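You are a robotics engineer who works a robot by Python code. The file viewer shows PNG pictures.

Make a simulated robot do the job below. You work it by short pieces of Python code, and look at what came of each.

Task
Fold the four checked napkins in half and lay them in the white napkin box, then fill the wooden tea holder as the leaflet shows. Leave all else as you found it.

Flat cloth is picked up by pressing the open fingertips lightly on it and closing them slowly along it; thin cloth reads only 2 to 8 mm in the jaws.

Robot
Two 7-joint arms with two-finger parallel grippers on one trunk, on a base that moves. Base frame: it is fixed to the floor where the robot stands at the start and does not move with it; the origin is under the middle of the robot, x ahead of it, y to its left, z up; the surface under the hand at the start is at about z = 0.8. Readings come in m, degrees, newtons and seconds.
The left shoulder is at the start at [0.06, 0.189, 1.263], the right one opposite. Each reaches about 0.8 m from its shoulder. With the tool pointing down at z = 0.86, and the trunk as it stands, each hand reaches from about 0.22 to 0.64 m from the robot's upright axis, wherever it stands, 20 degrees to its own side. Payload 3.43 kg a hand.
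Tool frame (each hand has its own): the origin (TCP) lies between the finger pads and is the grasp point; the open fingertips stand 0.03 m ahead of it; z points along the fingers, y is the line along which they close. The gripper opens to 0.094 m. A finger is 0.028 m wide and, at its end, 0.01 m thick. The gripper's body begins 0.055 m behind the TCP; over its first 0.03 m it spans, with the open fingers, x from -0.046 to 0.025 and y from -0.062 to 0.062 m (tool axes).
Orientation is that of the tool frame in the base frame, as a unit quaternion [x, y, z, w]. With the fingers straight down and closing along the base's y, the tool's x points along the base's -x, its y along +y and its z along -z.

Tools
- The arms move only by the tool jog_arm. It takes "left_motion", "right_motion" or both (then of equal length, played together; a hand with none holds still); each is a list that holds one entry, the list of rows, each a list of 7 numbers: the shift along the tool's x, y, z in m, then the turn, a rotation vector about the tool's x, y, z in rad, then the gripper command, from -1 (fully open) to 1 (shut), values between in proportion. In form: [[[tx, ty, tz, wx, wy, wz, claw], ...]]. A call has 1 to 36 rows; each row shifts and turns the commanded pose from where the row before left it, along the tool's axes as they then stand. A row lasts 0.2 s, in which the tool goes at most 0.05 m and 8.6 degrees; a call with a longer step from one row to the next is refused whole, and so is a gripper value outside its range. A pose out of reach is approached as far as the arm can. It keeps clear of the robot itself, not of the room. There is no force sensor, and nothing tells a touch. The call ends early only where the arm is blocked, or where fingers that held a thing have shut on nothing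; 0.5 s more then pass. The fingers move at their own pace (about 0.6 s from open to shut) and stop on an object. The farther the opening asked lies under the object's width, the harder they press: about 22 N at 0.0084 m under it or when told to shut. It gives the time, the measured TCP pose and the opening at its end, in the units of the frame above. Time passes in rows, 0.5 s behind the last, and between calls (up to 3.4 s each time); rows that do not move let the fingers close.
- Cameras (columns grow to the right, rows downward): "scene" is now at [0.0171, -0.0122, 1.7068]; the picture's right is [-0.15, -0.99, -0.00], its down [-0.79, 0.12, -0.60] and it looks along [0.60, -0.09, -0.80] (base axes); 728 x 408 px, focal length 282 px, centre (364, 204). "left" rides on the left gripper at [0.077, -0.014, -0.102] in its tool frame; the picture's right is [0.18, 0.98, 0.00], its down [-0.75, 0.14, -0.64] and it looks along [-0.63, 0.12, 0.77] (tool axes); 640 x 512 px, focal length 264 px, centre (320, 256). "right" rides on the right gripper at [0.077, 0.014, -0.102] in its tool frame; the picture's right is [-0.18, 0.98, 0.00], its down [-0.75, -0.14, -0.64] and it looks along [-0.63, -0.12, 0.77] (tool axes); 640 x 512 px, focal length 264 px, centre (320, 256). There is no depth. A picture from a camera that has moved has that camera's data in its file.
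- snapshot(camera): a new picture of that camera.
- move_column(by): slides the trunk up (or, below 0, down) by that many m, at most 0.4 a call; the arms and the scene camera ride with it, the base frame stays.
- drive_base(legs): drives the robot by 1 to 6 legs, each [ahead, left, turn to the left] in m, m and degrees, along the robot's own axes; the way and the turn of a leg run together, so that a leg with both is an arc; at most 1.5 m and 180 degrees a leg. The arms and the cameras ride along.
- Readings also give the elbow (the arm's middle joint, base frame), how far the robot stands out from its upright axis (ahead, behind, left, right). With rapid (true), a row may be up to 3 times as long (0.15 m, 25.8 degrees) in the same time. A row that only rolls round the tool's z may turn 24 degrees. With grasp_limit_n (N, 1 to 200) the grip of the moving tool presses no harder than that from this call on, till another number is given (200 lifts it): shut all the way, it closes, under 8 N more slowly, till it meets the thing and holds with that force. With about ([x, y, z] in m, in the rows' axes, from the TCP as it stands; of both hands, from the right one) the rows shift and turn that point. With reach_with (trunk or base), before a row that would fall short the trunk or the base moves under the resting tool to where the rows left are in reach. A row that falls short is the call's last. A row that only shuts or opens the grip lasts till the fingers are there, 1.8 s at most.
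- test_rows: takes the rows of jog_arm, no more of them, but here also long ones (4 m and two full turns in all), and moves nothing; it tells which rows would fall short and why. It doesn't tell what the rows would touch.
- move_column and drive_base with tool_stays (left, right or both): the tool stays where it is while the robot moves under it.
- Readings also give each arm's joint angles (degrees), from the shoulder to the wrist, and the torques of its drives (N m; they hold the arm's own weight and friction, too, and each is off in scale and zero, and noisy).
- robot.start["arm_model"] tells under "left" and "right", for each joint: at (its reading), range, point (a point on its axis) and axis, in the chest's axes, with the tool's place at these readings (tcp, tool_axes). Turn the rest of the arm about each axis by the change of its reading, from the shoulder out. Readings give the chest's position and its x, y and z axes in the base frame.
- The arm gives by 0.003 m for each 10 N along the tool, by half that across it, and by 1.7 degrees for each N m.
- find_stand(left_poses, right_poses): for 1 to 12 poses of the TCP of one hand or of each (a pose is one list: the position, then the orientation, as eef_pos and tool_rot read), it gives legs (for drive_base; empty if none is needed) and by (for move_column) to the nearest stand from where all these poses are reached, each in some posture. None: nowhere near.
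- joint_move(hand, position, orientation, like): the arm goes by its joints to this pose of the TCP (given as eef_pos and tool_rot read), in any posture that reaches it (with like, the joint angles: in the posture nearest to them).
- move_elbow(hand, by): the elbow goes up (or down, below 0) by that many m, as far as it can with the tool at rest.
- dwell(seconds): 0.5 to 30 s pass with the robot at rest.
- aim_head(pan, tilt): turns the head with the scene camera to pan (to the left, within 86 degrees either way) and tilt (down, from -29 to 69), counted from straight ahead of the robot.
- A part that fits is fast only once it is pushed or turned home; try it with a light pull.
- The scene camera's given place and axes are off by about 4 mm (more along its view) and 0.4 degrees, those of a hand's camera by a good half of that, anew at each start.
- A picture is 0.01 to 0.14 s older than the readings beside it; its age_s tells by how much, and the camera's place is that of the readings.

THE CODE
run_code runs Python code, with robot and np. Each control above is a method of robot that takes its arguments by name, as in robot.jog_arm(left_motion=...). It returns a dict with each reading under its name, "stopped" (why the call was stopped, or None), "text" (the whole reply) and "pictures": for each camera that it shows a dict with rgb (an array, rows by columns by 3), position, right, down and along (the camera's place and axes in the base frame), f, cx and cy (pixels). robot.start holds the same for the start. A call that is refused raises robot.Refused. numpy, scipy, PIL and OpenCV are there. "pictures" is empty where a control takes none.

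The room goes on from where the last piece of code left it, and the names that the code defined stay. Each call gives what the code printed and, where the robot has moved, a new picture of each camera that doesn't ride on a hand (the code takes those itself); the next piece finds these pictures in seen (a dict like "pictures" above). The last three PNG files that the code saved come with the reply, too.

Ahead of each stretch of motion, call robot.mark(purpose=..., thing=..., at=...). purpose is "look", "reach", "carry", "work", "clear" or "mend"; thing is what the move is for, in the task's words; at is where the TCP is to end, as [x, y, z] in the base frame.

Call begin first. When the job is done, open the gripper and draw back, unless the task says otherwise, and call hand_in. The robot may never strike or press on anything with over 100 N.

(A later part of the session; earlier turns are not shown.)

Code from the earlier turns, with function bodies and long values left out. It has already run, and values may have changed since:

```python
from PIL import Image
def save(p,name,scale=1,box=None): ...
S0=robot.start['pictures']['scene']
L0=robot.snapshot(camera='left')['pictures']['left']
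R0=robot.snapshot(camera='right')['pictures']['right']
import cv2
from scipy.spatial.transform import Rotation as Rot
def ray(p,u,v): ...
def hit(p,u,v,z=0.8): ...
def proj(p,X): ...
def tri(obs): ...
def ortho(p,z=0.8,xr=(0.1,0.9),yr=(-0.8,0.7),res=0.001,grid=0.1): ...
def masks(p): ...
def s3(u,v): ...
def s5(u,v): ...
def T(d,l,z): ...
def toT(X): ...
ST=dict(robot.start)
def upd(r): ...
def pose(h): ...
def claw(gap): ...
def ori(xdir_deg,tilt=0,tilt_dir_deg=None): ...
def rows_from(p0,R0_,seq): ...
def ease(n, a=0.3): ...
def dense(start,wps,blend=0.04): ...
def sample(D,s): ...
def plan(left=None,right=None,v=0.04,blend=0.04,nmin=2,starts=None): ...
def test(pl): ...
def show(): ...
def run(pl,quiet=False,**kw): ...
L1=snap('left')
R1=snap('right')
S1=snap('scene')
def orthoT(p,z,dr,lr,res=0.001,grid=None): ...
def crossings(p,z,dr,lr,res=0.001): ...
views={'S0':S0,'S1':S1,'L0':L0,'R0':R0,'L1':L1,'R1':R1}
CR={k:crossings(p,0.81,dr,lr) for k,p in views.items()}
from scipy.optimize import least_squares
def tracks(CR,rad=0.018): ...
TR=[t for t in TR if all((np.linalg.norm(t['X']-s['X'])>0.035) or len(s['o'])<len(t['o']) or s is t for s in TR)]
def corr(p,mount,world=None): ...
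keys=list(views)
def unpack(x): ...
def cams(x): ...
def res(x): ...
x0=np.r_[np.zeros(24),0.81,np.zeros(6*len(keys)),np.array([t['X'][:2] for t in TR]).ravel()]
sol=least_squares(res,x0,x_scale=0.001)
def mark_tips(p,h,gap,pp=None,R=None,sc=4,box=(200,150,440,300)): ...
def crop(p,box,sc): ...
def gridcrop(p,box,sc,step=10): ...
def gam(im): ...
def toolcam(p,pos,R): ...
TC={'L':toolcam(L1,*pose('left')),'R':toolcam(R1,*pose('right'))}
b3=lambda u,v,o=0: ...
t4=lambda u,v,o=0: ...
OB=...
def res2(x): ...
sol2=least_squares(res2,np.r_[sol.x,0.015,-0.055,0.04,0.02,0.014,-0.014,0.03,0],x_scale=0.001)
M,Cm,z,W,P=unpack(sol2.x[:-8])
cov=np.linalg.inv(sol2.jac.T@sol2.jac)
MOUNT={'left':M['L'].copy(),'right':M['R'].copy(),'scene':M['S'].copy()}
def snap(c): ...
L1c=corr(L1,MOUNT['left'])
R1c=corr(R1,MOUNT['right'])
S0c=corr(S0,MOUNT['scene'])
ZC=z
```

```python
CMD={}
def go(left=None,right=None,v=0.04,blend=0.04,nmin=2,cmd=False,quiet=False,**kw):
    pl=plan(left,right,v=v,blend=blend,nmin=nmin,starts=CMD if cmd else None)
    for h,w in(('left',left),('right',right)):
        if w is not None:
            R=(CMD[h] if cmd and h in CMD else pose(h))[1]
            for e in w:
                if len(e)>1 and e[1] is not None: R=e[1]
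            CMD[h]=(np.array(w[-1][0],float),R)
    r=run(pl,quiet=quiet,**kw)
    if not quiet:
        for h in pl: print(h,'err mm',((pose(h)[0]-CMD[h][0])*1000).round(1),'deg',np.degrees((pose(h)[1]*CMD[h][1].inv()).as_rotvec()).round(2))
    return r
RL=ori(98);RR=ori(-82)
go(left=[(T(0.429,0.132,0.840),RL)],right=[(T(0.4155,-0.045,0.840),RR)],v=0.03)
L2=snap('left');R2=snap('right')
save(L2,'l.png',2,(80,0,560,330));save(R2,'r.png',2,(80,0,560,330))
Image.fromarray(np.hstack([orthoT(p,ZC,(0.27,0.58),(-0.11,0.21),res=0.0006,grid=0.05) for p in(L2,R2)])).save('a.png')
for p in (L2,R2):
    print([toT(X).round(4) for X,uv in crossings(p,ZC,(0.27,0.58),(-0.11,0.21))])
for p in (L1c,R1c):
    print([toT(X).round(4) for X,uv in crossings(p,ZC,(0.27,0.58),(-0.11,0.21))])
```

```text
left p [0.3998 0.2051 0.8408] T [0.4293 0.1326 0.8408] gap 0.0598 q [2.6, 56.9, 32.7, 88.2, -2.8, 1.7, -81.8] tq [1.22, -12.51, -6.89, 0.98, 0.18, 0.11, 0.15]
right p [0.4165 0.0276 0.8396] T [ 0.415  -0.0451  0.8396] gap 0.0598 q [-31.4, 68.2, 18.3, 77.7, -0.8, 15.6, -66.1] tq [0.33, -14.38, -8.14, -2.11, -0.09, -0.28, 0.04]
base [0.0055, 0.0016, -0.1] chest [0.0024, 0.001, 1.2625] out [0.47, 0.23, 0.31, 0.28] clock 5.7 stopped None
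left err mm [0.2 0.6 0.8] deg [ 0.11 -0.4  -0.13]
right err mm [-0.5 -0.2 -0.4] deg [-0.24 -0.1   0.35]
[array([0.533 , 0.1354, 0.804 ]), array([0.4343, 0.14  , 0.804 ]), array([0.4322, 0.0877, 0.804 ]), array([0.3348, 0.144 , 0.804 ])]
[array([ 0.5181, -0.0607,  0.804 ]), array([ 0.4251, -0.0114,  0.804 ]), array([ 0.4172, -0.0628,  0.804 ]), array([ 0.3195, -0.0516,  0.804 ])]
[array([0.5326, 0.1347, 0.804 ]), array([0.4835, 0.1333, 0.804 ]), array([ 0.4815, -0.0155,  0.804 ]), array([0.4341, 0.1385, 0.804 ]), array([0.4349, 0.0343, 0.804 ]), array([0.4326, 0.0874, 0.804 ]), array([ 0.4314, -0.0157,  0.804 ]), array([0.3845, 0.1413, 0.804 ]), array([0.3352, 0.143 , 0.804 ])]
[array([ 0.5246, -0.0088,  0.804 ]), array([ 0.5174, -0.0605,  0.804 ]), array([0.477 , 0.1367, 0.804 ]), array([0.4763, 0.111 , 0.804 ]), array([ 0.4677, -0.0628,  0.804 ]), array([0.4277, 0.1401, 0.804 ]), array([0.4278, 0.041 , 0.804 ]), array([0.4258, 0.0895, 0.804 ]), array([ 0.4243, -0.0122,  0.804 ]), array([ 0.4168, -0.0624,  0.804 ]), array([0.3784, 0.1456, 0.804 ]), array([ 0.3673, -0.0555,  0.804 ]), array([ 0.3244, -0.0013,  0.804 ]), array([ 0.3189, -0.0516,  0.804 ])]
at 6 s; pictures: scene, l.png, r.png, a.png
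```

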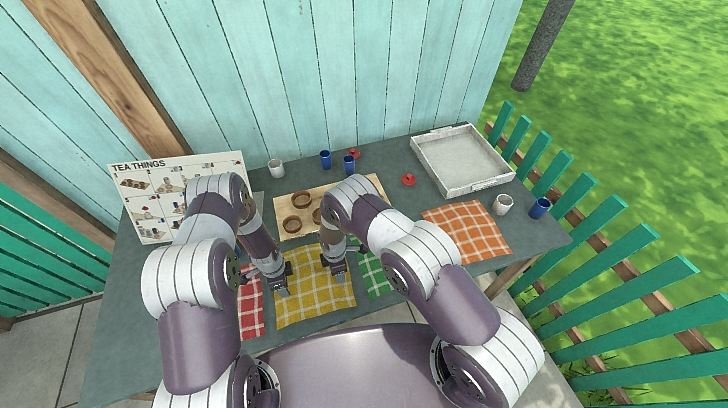

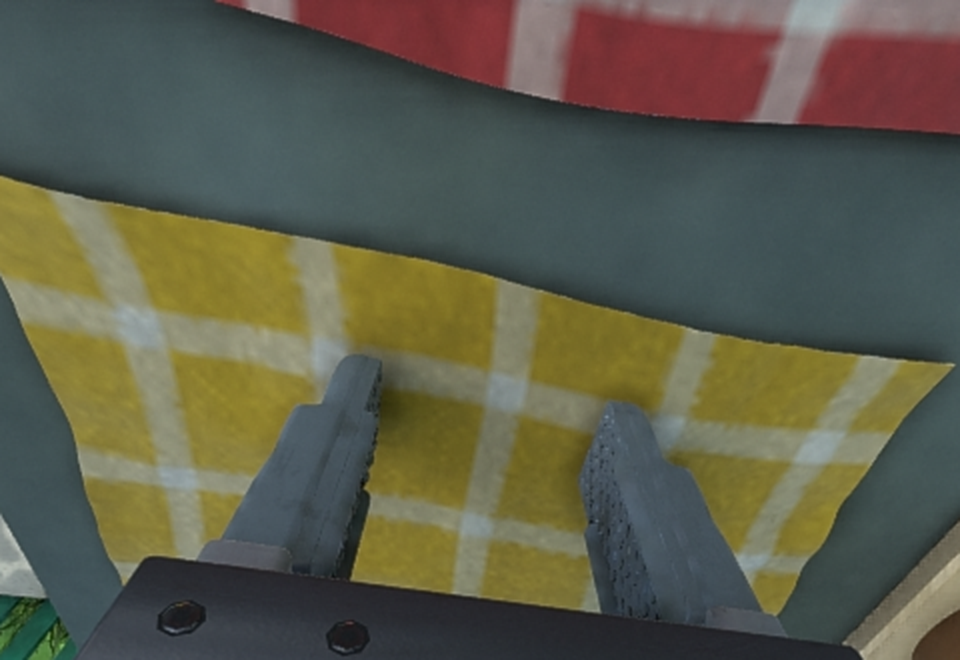

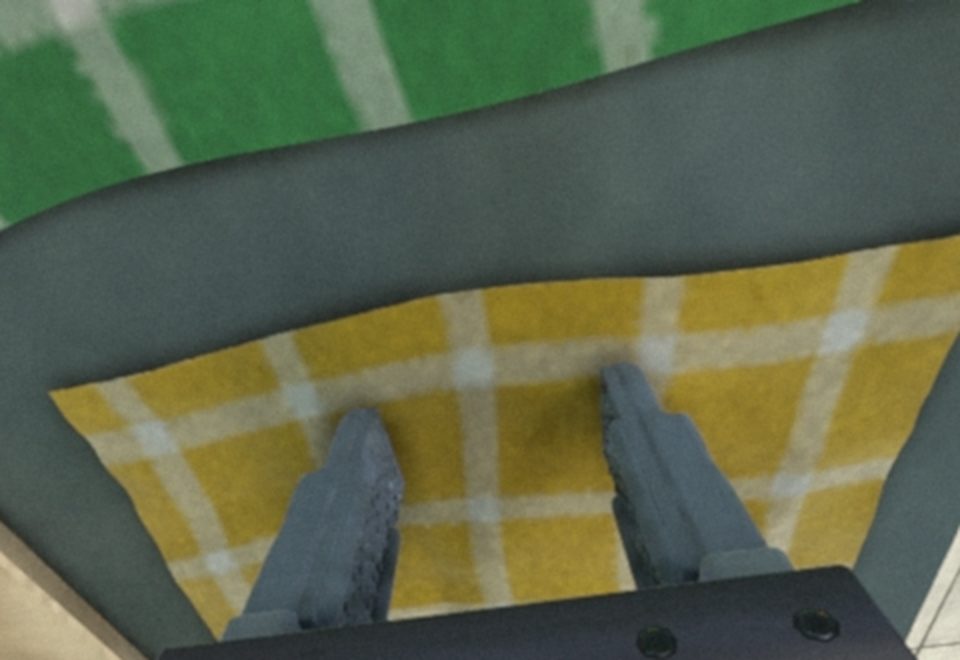

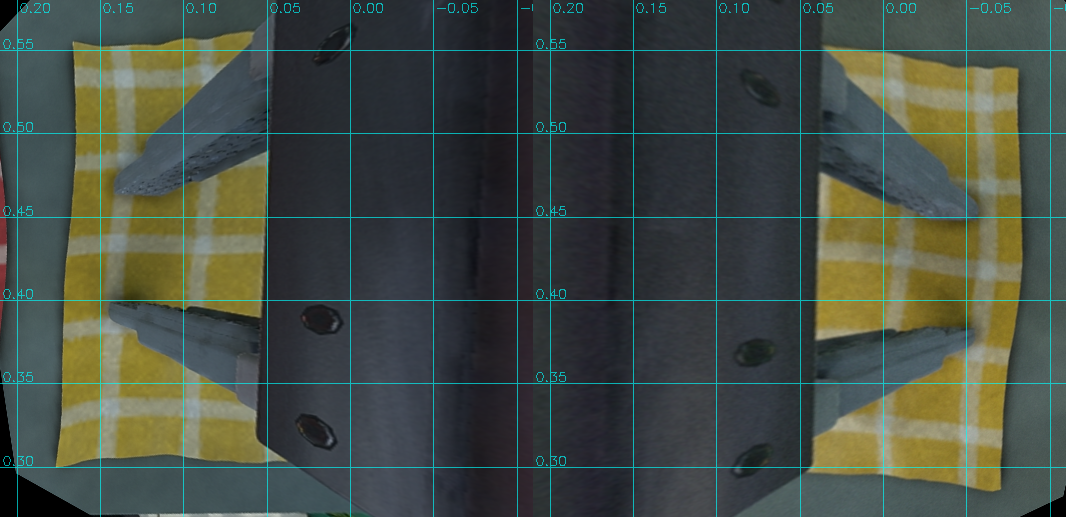

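```python
S2=snap('scene')
go(left=[(T(0.429,0.132,0.831),RL)],right=[(T(0.4155,-0.045,0.831),RR)],v=0.005,cmd=True)
L3=snap('left');R3=snap('right')
Image.fromarray(np.vstack([crop(L3,(160,80,480,300),3),crop(R3,(160,80,480,300),3)])).save('a.png')
save(S2,'s.png',8,(100,145,260,250))
```

```text
left p [0.4003 0.2051 0.8318] T [0.4298 0.1325 0.8318] gap 0.0598 q [2.6, 58.9, 32.3, 87.0, -2.3, 1.5, -82.4] tq [1.16, -12.57, -6.94, 0.81, 0.09, 0.02, 0.07]
right p [0.4173 0.028  0.8315] T [ 0.4158 -0.0449  0.8315] gap 0.0598 q [-31.4, 69.9, 18.1, 76.2, -0.8, 15.7, -66.2] tq [-0.33, -13.08, -7.68, -2.39, 0.11, -0.18, 0.07]
base [0.0055, 0.0016, -0.1] chest [0.0023, 0.0008, 1.2626] out [0.47, 0.23, 0.31, 0.28] clock 6.5 stopped None
left err mm [0.7 0.6 0.8] deg [ 0.02 -0.32  0.03]
right err mm [0.3 0.2 0.5] deg [-0.24 -0.1   0.35]
at 6 s; pictures: scene, a.png, s.png
```

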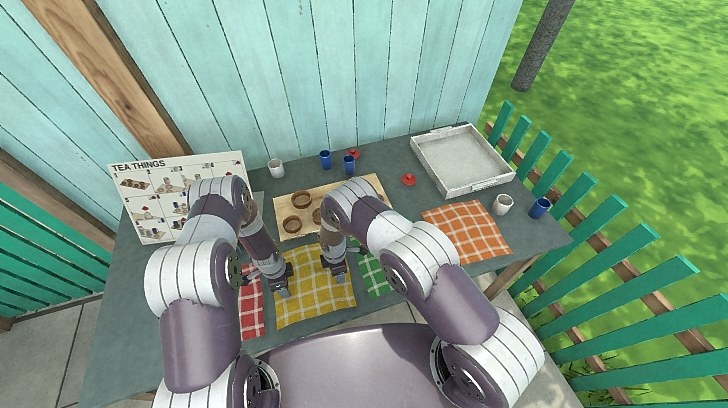

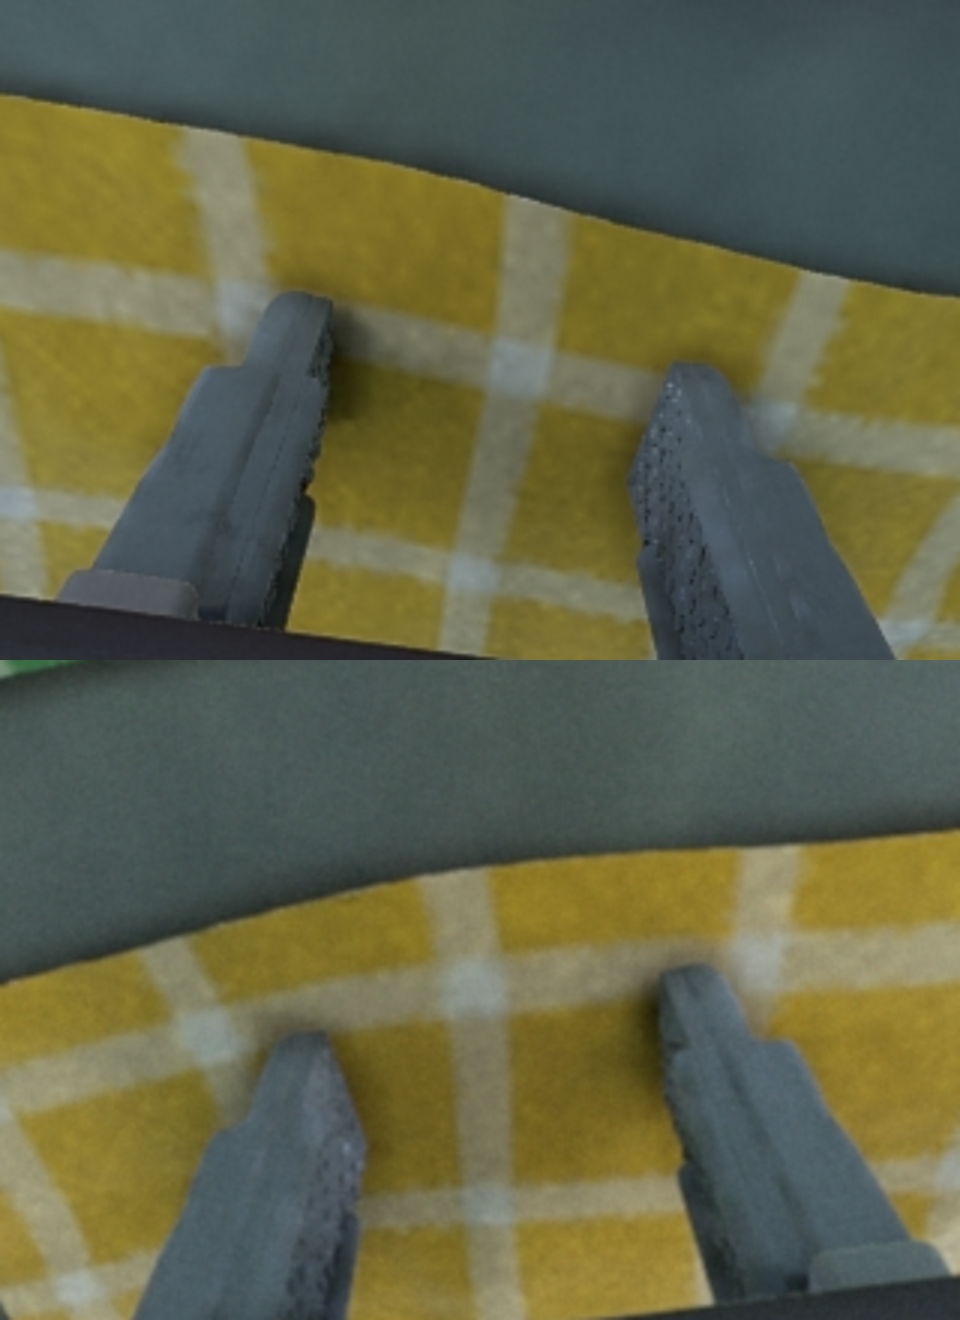

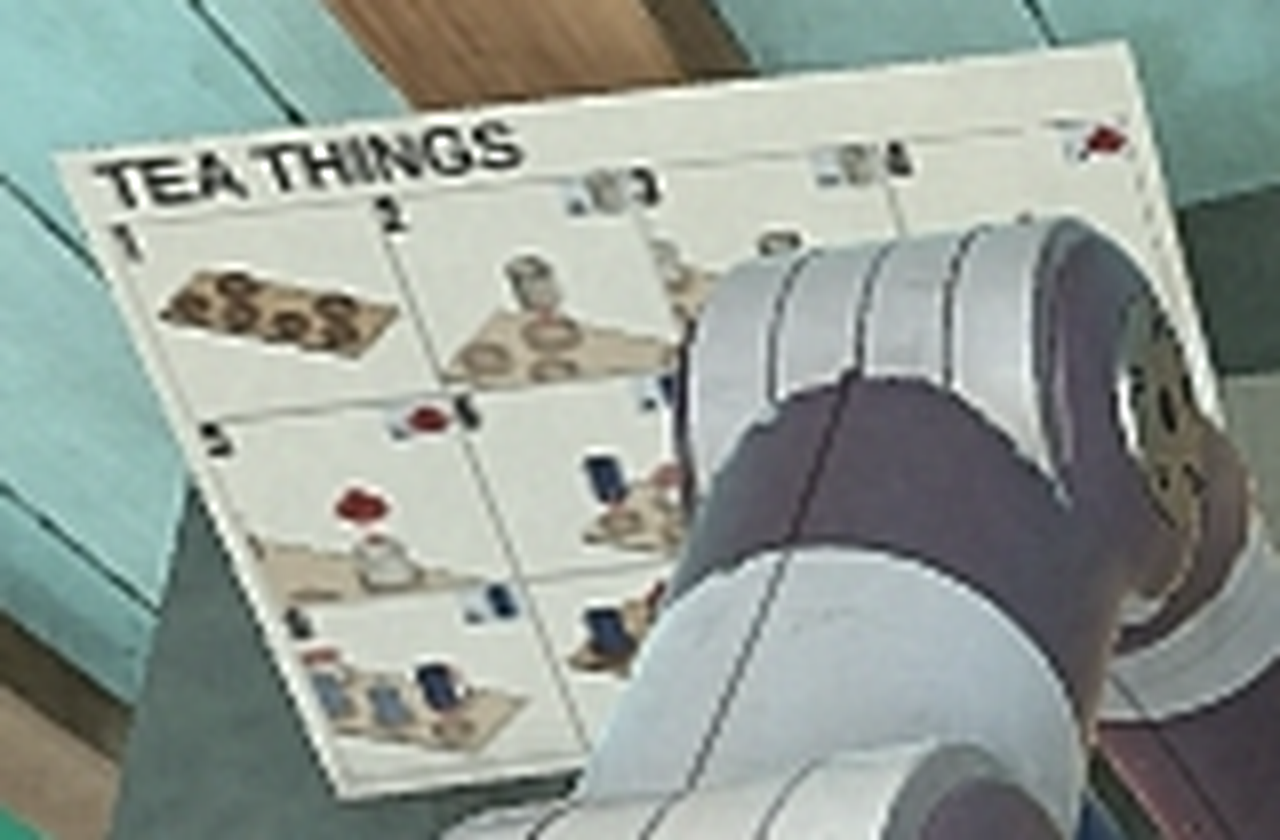

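```python
go(left=[(T(0.429,0.132,0.828),RL)],right=[(T(0.4155,-0.045,0.829),RR)],v=0.005,cmd=True)
L4=snap('left');R4=snap('right')
for p in (L2,L3,L4,R2,R3,R4):
    print([toT(X)[:2].round(4) for X,uv in crossings(p,ZC,(0.27,0.58),(-0.11,0.21))])
```

```text
left p [0.4003 0.2049 0.8313] T [0.4298 0.1323 0.8313] gap 0.0598 q [2.6, 59.0, 32.4, 86.6, -2.5, 1.6, -82.2] tq [0.73, -10.79, -6.0, 0.14, 0.12, -0.08, 0.19]
right p [0.4173 0.028  0.8314] T [ 0.4158 -0.0449  0.8314] gap 0.0598 q [-31.4, 70.0, 18.0, 76.0, -0.6, 15.9, -66.4] tq [-0.36, -10.44, -6.02, -1.86, 0.08, -0.27, 0.07]
base [0.0055, 0.0016, -0.1] chest [0.0018, 0.0009, 1.2628] out [0.47, 0.23, 0.31, 0.28] clock 7.0 stopped None
left err mm [0.7 0.4 3.3] deg [ 0.02 -0.32 -0.13]
right err mm [0.3 0.2 2.4] deg [-0.16 -0.01  0.44]
[array([0.533 , 0.1354]), array([0.4343, 0.14  ]), array([0.4322, 0.0877]), array([0.3348, 0.144 ])]
[array([0.5331, 0.1354]), array([0.4339, 0.141 ]), array([0.4319, 0.088 ]), array([0.3348, 0.1443])]
[array([0.5332, 0.1353]), array([0.4342, 0.1408]), array([0.4323, 0.0879]), array([0.335 , 0.1441])]
[array([ 0.5181, -0.0607]), array([ 0.4251, -0.0114]), array([ 0.4172, -0.0628]), array([ 0.3195, -0.0516])]
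[array([ 0.5208, -0.0351]), array([ 0.5179, -0.0609]), array([ 0.4244, -0.0115]), array([ 0.4171, -0.0633]), array([ 0.3195, -0.0516])]
[array([ 0.5208, -0.0348]), array([ 0.5177, -0.0609]), array([ 0.4245, -0.0114]), array([ 0.4171, -0.0632]), array([ 0.3195, -0.0515])]
at 7 s; pictures: scene
```

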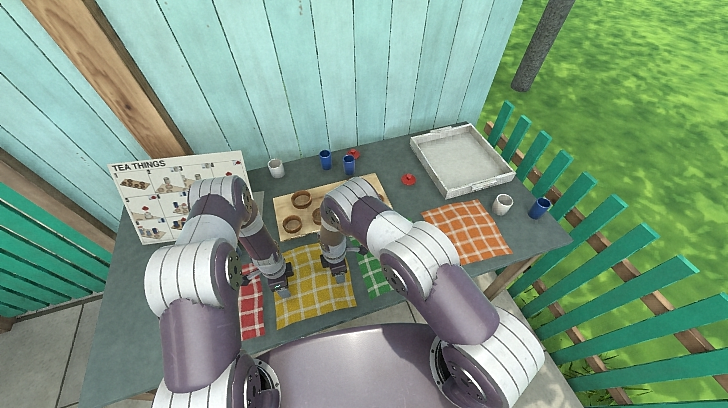

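```python
def grip_rows(gaps,dz=None):
    return [[0,0,(dz[i] if dz else 0),0,0,0,(1.0 if g is None else claw(g))] for i,g in enumerate(gaps)]
robot.mark(purpose='work',thing='yellow checked napkin',at=[0.408,0.117,0.831])
gs=[0.055,0.05,0.045,0.04,0.035]
run({'left':grip_rows(gs),'right':grip_rows(gs)})
L5=snap('left');R5=snap('right')
Image.fromarray(np.vstack([crop(L5,(80,60,560,320),3),crop(R5,(80,60,560,320),3)])).save('a.png')
```

```text
left p [0.4007 0.2046 0.8313] T [0.4301 0.1319 0.8313] gap 0.035 q [2.5, 59.1, 32.3, 86.3, -2.9, 2.1, -81.7] tq [0.78, -11.0, -5.55, 0.22, 0.12, -0.22, 0.17]
right p [0.4167 0.0278 0.8315] T [ 0.4152 -0.045   0.8315] gap 0.0347 q [-31.3, 70.1, 18.0, 76.0, -0.2, 16.0, -66.8] tq [-0.57, -11.46, -7.01, -2.47, -0.1, -0.74, 0.12]
base [0.0055, 0.0016, -0.1] chest [0.0006, 0.0003, 1.2625] out [0.47, 0.23, 0.31, 0.28] clock 9.2 stopped None
at 9 s; pictures: scene, a.png
```

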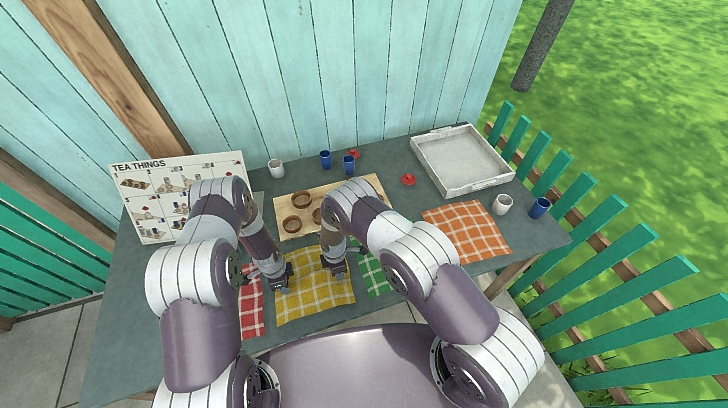

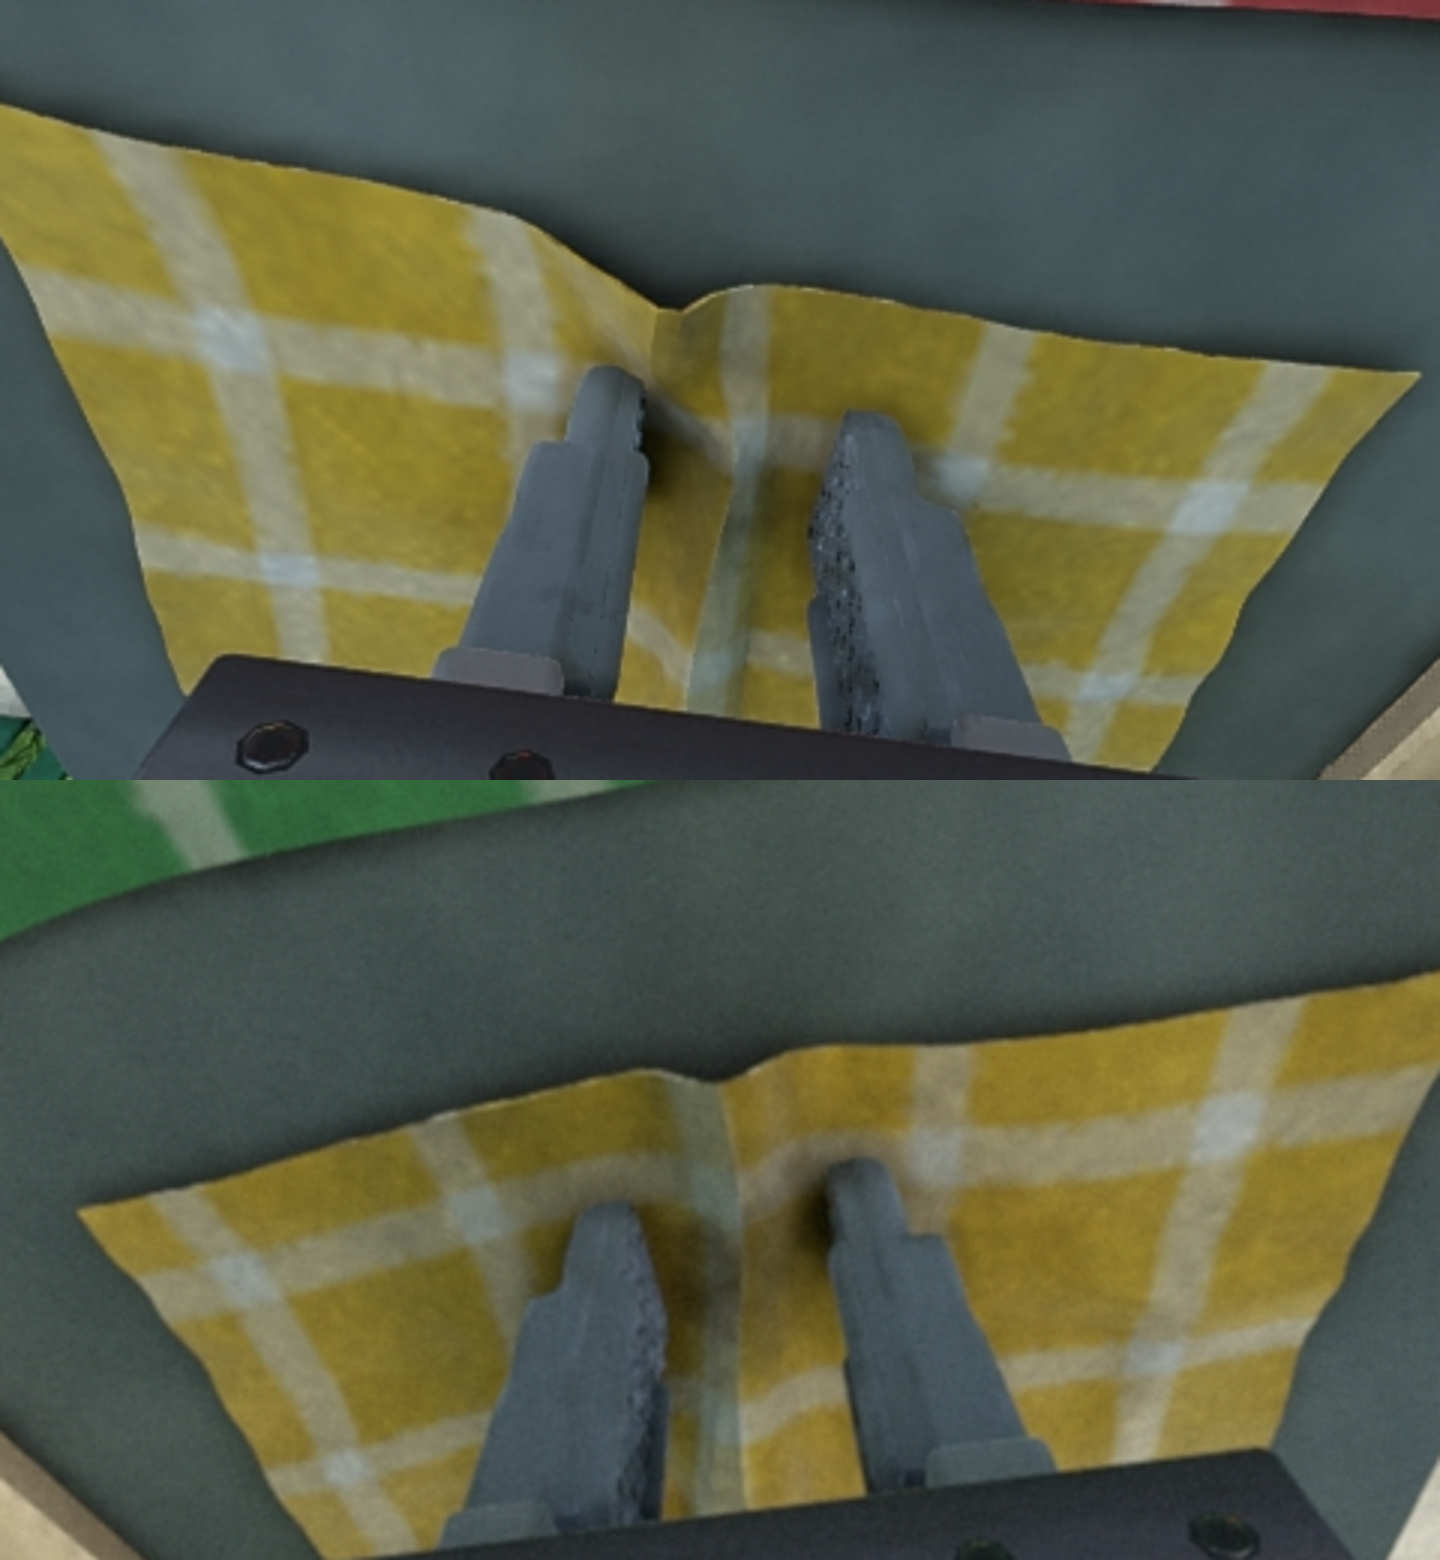

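```python
gs=[0.029,0.023,0.017,0.012,None]
run({'left':grip_rows(gs),'right':grip_rows(gs)})
L6=snap('left');R6=snap('right')
Image.fromarray(np.vstack([crop(L6,(80,60,560,320),2),crop(R6,(80,60,560,320),2)])).save('a.png')
def avg_snap(c,n=6):
    ps=[snap(c) for i in range(n)];p=ps[0];p['rgb']=np.mean([q['rgb'] for q in ps],0).astype(np.uint8);return p
S3=avg_snap('scene')
Image.fromarray(gridcrop(S3,(400,115,570,235),9)).save('b.png')
```

```text
left p [0.4006 0.2044 0.8312] T [0.43   0.1317 0.8312] gap 0.0051 q [2.5, 59.1, 32.3, 86.3, -2.9, 2.1, -81.7] tq [1.08, -10.07, -5.97, 0.23, 0.13, -0.22, 0.14]
right p [0.4172 0.0279 0.8314] T [ 0.4157 -0.045   0.8314] gap 0.0041 q [-31.2, 70.2, 17.9, 75.8, -0.2, 16.2, -66.8] tq [0.74, -11.96, -6.4, -1.48, -0.11, -0.37, 0.05]
base [0.0055, 0.0016, -0.1] chest [0.0007, 0.0006, 1.2625] out [0.47, 0.23, 0.31, 0.28] clock 15.9 stopped None
at 16 s; pictures: scene, a.png, b.png
```

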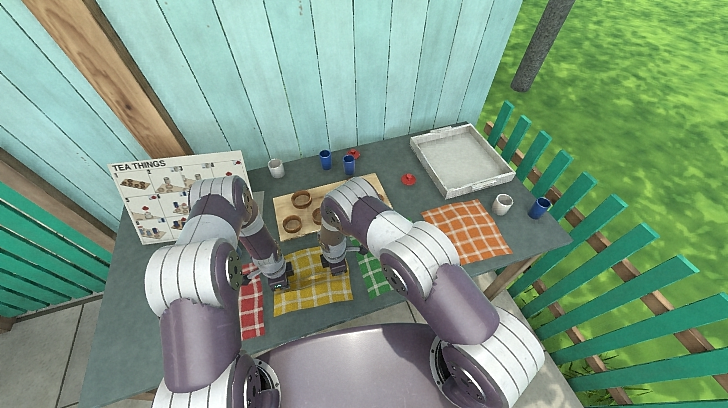

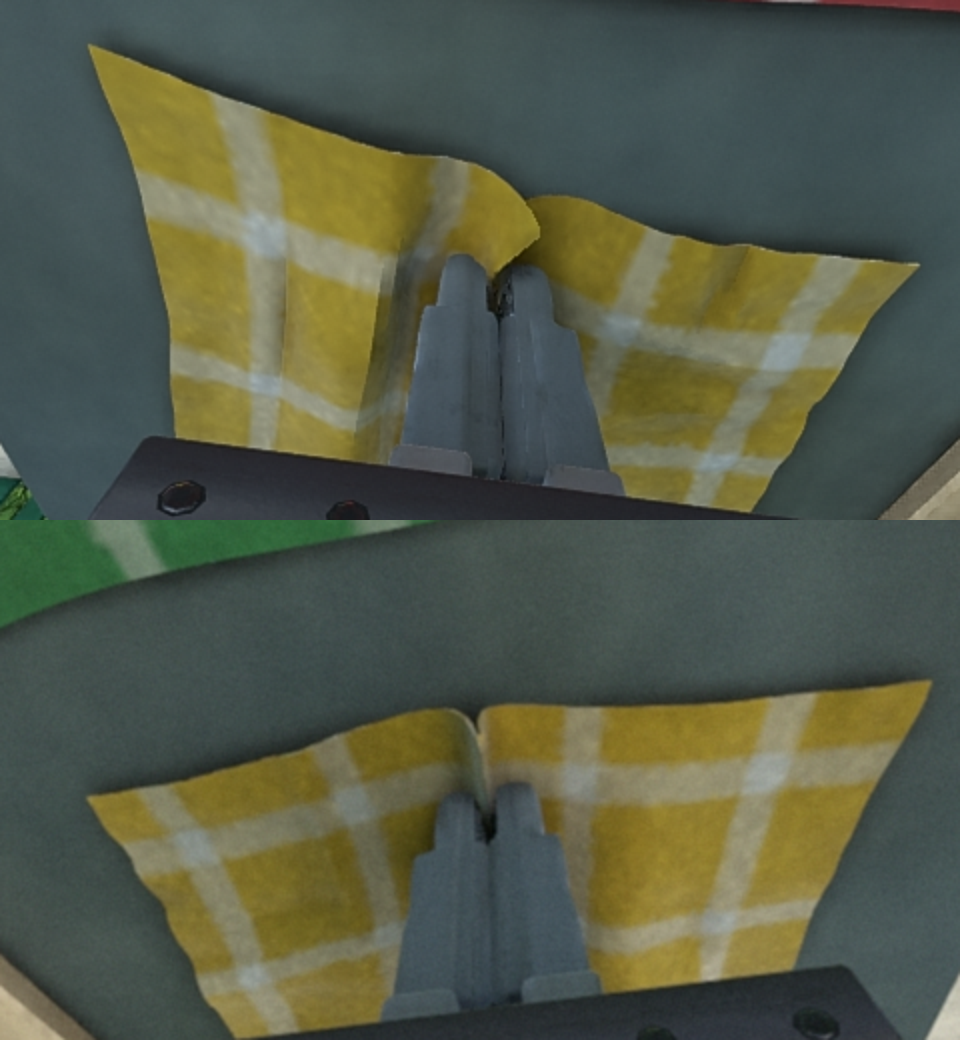

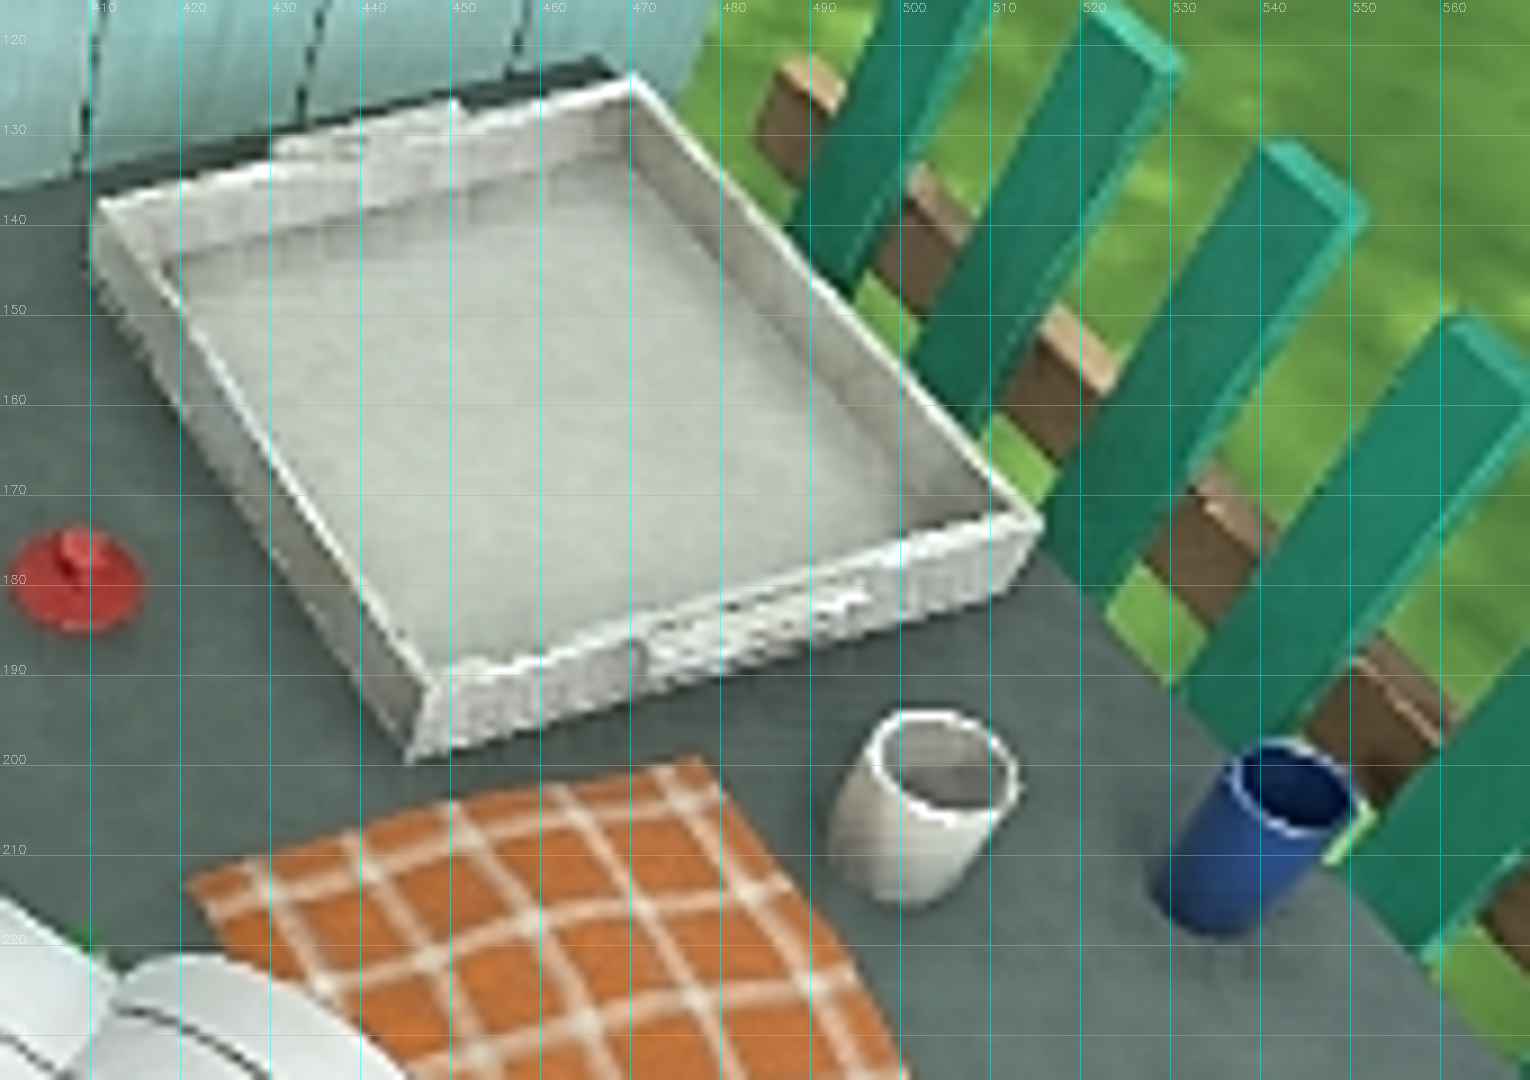

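```python
robot.mark(purpose='work',thing='yellow checked napkin',at=[0.42,0.117,1.05])
go(left=[(T(0.429,0.132,0.87),RL),(T(0.44,0.131,1.05),RL)],right=[(T(0.4155,-0.045,0.87),RR),(T(0.433,-0.046,1.05),RR)],v=0.03,cmd=True)
L7=snap('left');R7=snap('right');S4=snap('scene')
save(L7,'l.png',2);save(R7,'r.png',2);save(S4,'s.png',5,(200,170,440,350))
ZT=0.80
for k,uv in [('bNL',(445.5,199.5)),('bNR',(511.3,181)),('bFL',(409.7,145))]: print(k,toT(hit(S3,*uv,ZT)))
for h in (0.04,0.045,0.05):
    print(h,[toT(hit(S3,*uv,ZT+h)).round(3) for uv in[(447.5,191.3),(516,173),(410,137.5),(470.5,123.2)]])
print('table corner',toT(hit(S3,466,121.3,ZT)))
```

```text
left p [0.4105 0.2045 1.0508] T [0.4398 0.1301 1.0508] gap 0.002 q [2.4, 23.9, 23.6, 108.2, -0.5, 23.8, -84.0] tq [1.67, -10.62, -8.0, -0.86, 0.04, 0.05, 0.11]
right p [0.4343 0.0302 1.05  ] T [ 0.4329 -0.0457  1.05  ] gap 0.002 q [-30.5, 38.8, 13.2, 92.6, -0.5, 35.2, -67.5] tq [-0.48, -12.69, -8.43, -3.96, -0.12, -0.2, 0.17]
base [0.0055, 0.0016, -0.1] chest [0.0023, 0.0009, 1.2626] out [0.49, 0.23, 0.31, 0.28] clock 18.4 stopped None
left err mm [-0.1 -0.9  0.8] deg [ 0.1  -0.24 -0.13]
right err mm [-0.1  0.3  0. ] deg [-0.15 -0.17  0.28]
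bNL [ 0.5852 -0.5459  0.8   ]
bNR [ 0.5865 -0.8627  0.8   ]
bFL [ 0.9373 -0.5423  0.8   ]
0.04 [array([ 0.595, -0.55 ,  0.84 ]), array([ 0.593, -0.871,  0.84 ]), array([ 0.945, -0.542,  0.84 ]), array([ 0.949, -0.868,  0.84 ])]
0.045 [array([ 0.591, -0.547,  0.845]), array([ 0.59 , -0.866,  0.845]), array([ 0.939, -0.538,  0.845]), array([ 0.944, -0.863,  0.845])]
0.05 [array([ 0.588, -0.544,  0.85 ]), array([ 0.587, -0.862,  0.85 ]), array([ 0.934, -0.535,  0.85 ]), array([ 0.938, -0.859,  0.85 ])]
table corner [ 1.0138 -0.8943  0.8   ]
at 19 s; pictures: scene, l.png, r.png, s.png
```

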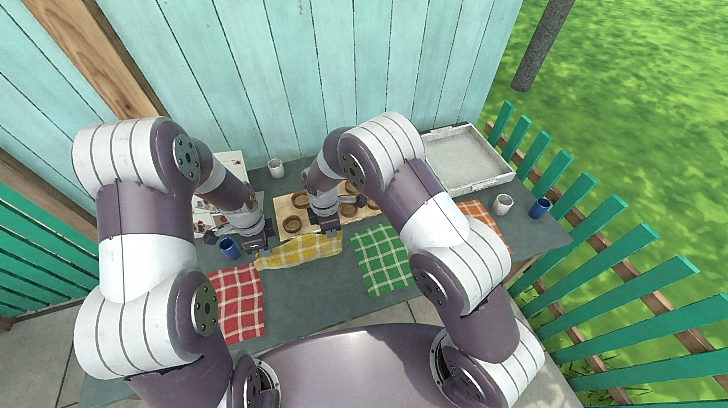

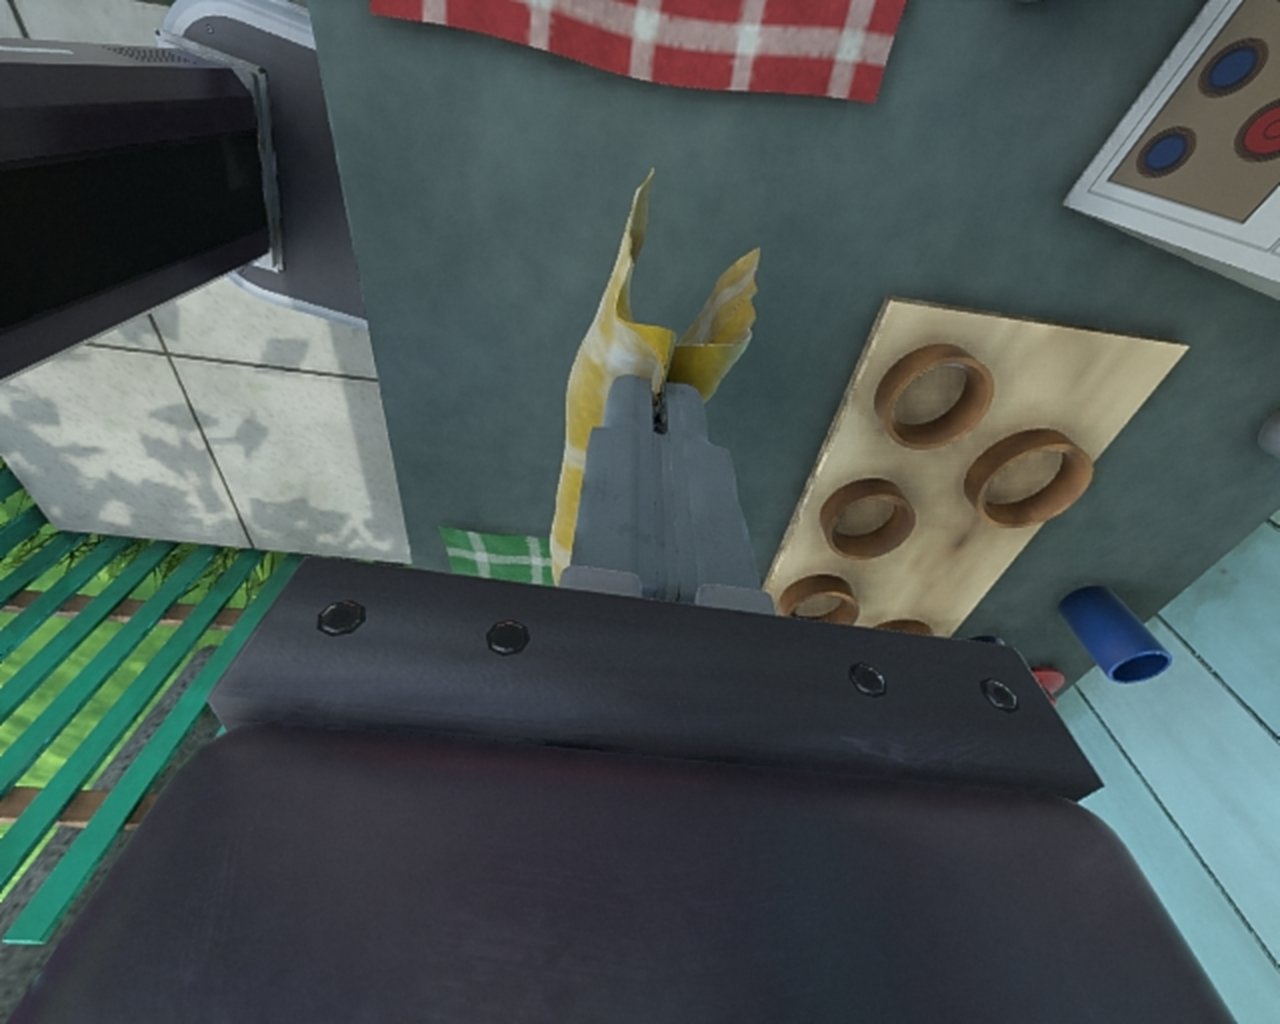

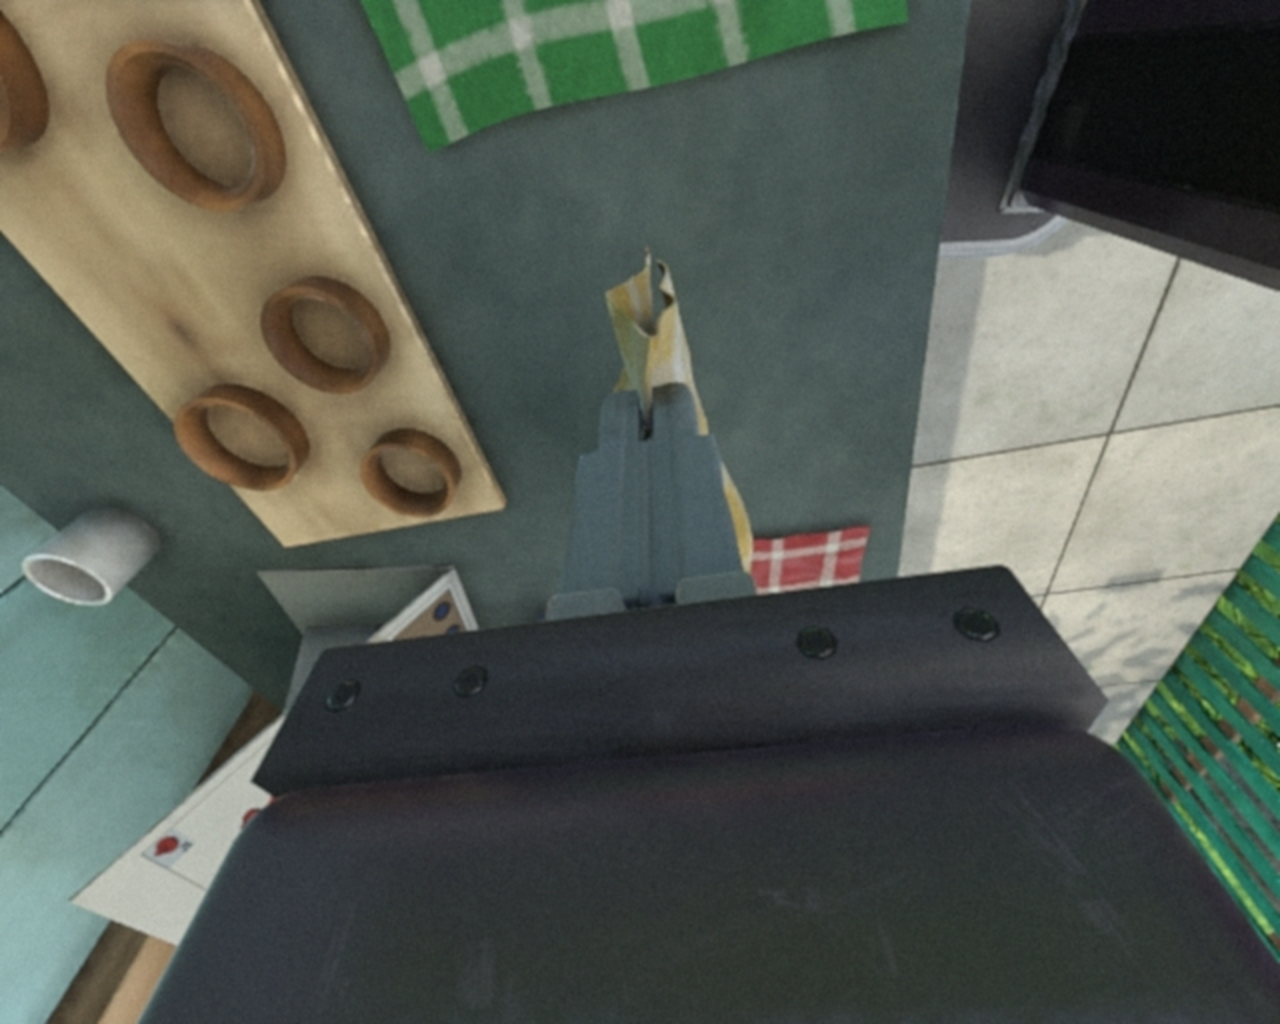

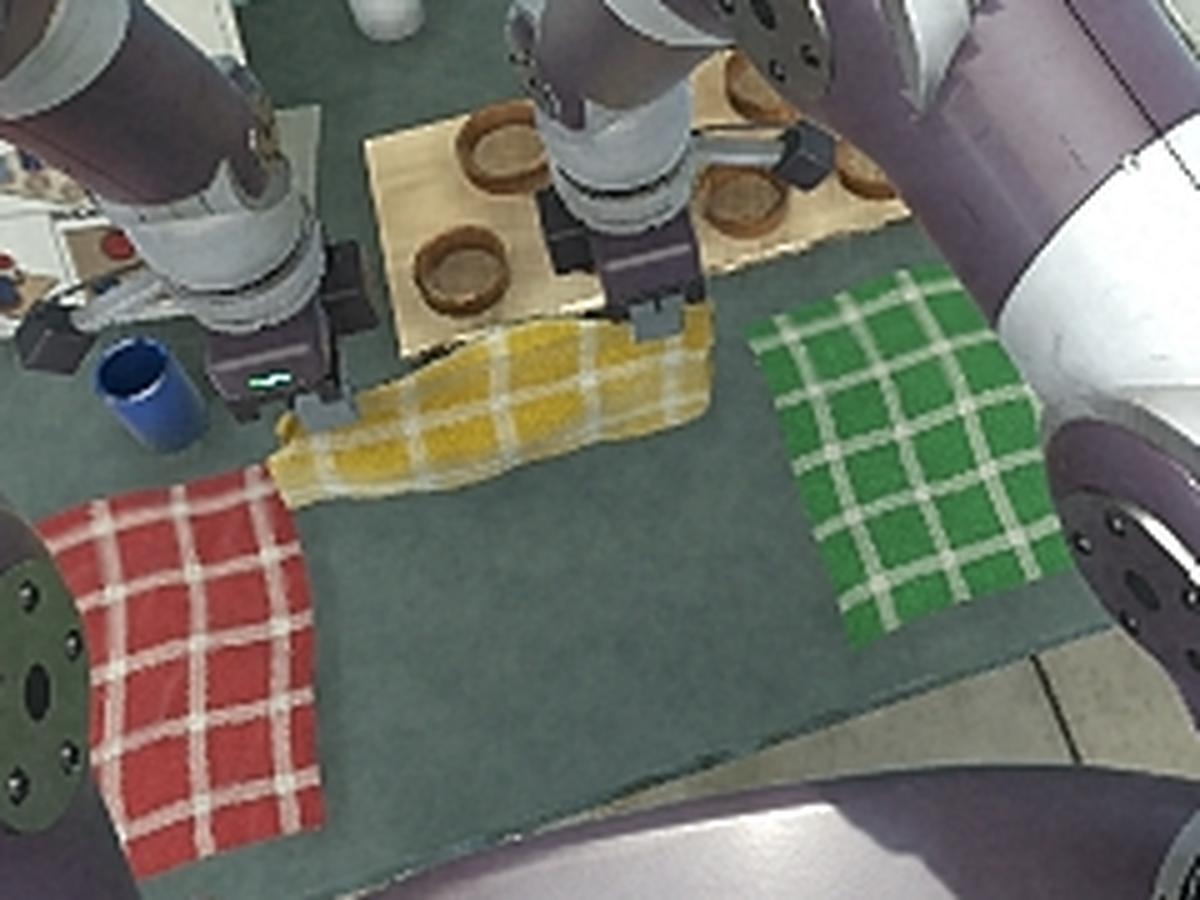

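```python
print(tri([(L7,265/2,70/2),(L1c,240/2,68/2),(R7,1002/2,211/2),(R1c,1027/2,218/2)]))
print(tri([(L7,281/2,270/2),(L1c,266/2,292/2)]))
# vertical edges of column: azimuth rays in the floor plane
def azi(p,uvs):
    return [ (lambda d:(d[:2]/np.linalg.norm(d[:2])).round(3))(ray(p,u/2,v/2)) for u,v in uvs], np.array(p['position'])[:2]
print('L7 edges',azi(L7,[(0,378),(268,255),(0,328),(258,222),(0,185),(245,130),(0,115),(240,88)]))
print('R7 edges',azi(R7,[(1280,290),(1030,200),(1280,262),(1025,190),(1280,25),(1080,25)]))
print('base rim',[hit(L7,u/2,v/2,0.2).round(3) for u,v in[(228,280),(365,325),(175,5),(312,20)]])
def pq(p,R): return [*map(float,p),*map(float,R.as_quat())]
for tilt in (30,45):
  for d in (0.80,0.65):
    r=robot.find_stand(left_poses=[pq(T(d+0.10,-0.615,0.96),ori(100,tilt,10)),pq(T(d-0.02,-0.615,0.84),ori(100,tilt,10))],right_poses=[pq(T(d+0.10,-0.791,0.96),ori(-80,tilt,10)),pq(T(d-0.02,-0.791,0.84),ori(-80,tilt,10))])
    print(tilt,d,r['text'])
```

```text
(array([-0.0802,  0.1271,  0.2671]), [array([-3.7, -1.5]), array([-3.6,  0.6]), array([-3.2, -0.6]), array([-3.1,  1.3])])
(array([-0.0987, -0.1519,  0.2191]), [array([0.5, 0.3]), array([-0.5, -0.3])])
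L7 edges ([array([-0.781, -0.625]), array([-0.775, -0.632]), array([-0.813, -0.582]), array([-0.816, -0.578]), array([-0.897, -0.442]), array([-0.907, -0.421]), array([-0.931, -0.365]), array([-0.938, -0.345])], array([0.3844, 0.2767]))
R7 edges ([array([-0.956,  0.292]), array([-0.959,  0.283]), array([-0.965,  0.262]), array([-0.963,  0.268]), array([-1.   , -0.017]), array([-0.999, -0.043])], array([ 0.4348, -0.0493]))
base rim [array([-0.198, -0.207,  0.2  ]), array([ 0.025, -0.214,  0.2  ]), array([-0.21 ,  0.149,  0.2  ]), array([-0.042,  0.19 ,  0.2  ])]
30 0.8 legs: None
by: None
30 0.65 legs: [[0.375, -0.375, 0.0]]
by: 0.0
45 0.8 legs: [[0.375, -0.45, 0.0], [0.0, 0.0, 15.0]]
by: -0.1
45 0.65 legs: [[0.375, -0.45, 0.0]]
by: 0.0
at 19 s; pictures: scene
```

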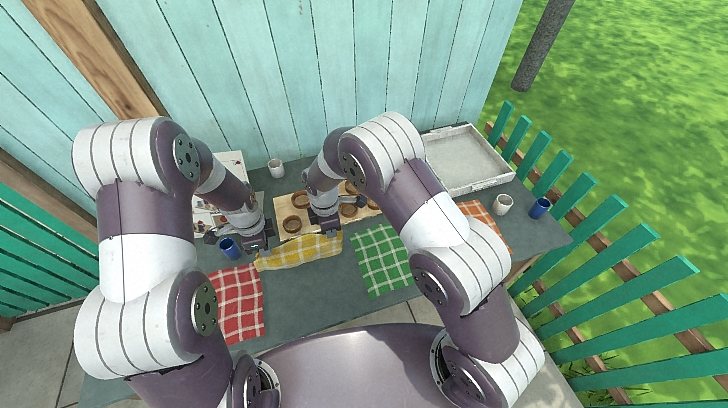

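```python
def drive_to(d,l,hd=None,**kw):
    x,y,h=ST['robot x, y, heading'];tgt=T(d,l,0)[:2]-np.array([x,y]);a=np.radians(h)
    leg=[float(tgt@[np.cos(a),np.sin(a)]),float(tgt@[-np.sin(a),np.cos(a)]),0.0 if hd is None else float(hd-h)]
    r=upd(robot.drive_base(legs=[leg],**kw));print('leg',np.round(leg,3));show();CMD.clear()
    print('base T',toT([*ST['robot x, y, heading'][:2],0]));return r
robot.mark(purpose='carry',thing='yellow checked napkin to the white napkin box',at=list(map(float,T(0.77,-0.703,0.845))))
r=drive_to(0.22,-0.52)
L8=snap('left');R8=snap('right');S5=avg_snap('scene',3)
save(L8,'l.png',2);save(R8,'r.png',2);save(S5,'s.png',3,(150,80,650,400))
```

```text
leg [ 0.302 -0.475  0.   ]
left p [ 0.7163 -0.2674  1.0506] T [ 0.659  -0.3877  1.0506] gap 0.002 q [2.4, 23.9, 23.7, 108.3, -0.5, 23.7, -84.1] tq [1.34, -10.97, -7.75, -1.08, 0.03, 0.01, 0.14]
right p [ 0.7405 -0.4419  1.0499] T [ 0.6525 -0.5638  1.0499] gap 0.002 q [-30.5, 38.8, 13.2, 92.5, -0.5, 35.2, -67.4] tq [-0.64, -13.23, -8.67, -3.08, -0.07, -0.19, 0.13]
base [0.3063, -0.4746, 0.2] chest [0.3087, -0.4722, 1.2624] out [0.49, 0.25, 0.31, 0.28] clock 23.2 stopped None
base T [ 0.2192 -0.5206  0.    ]
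at 24 s; pictures: scene, l.png, r.png, s.png
```

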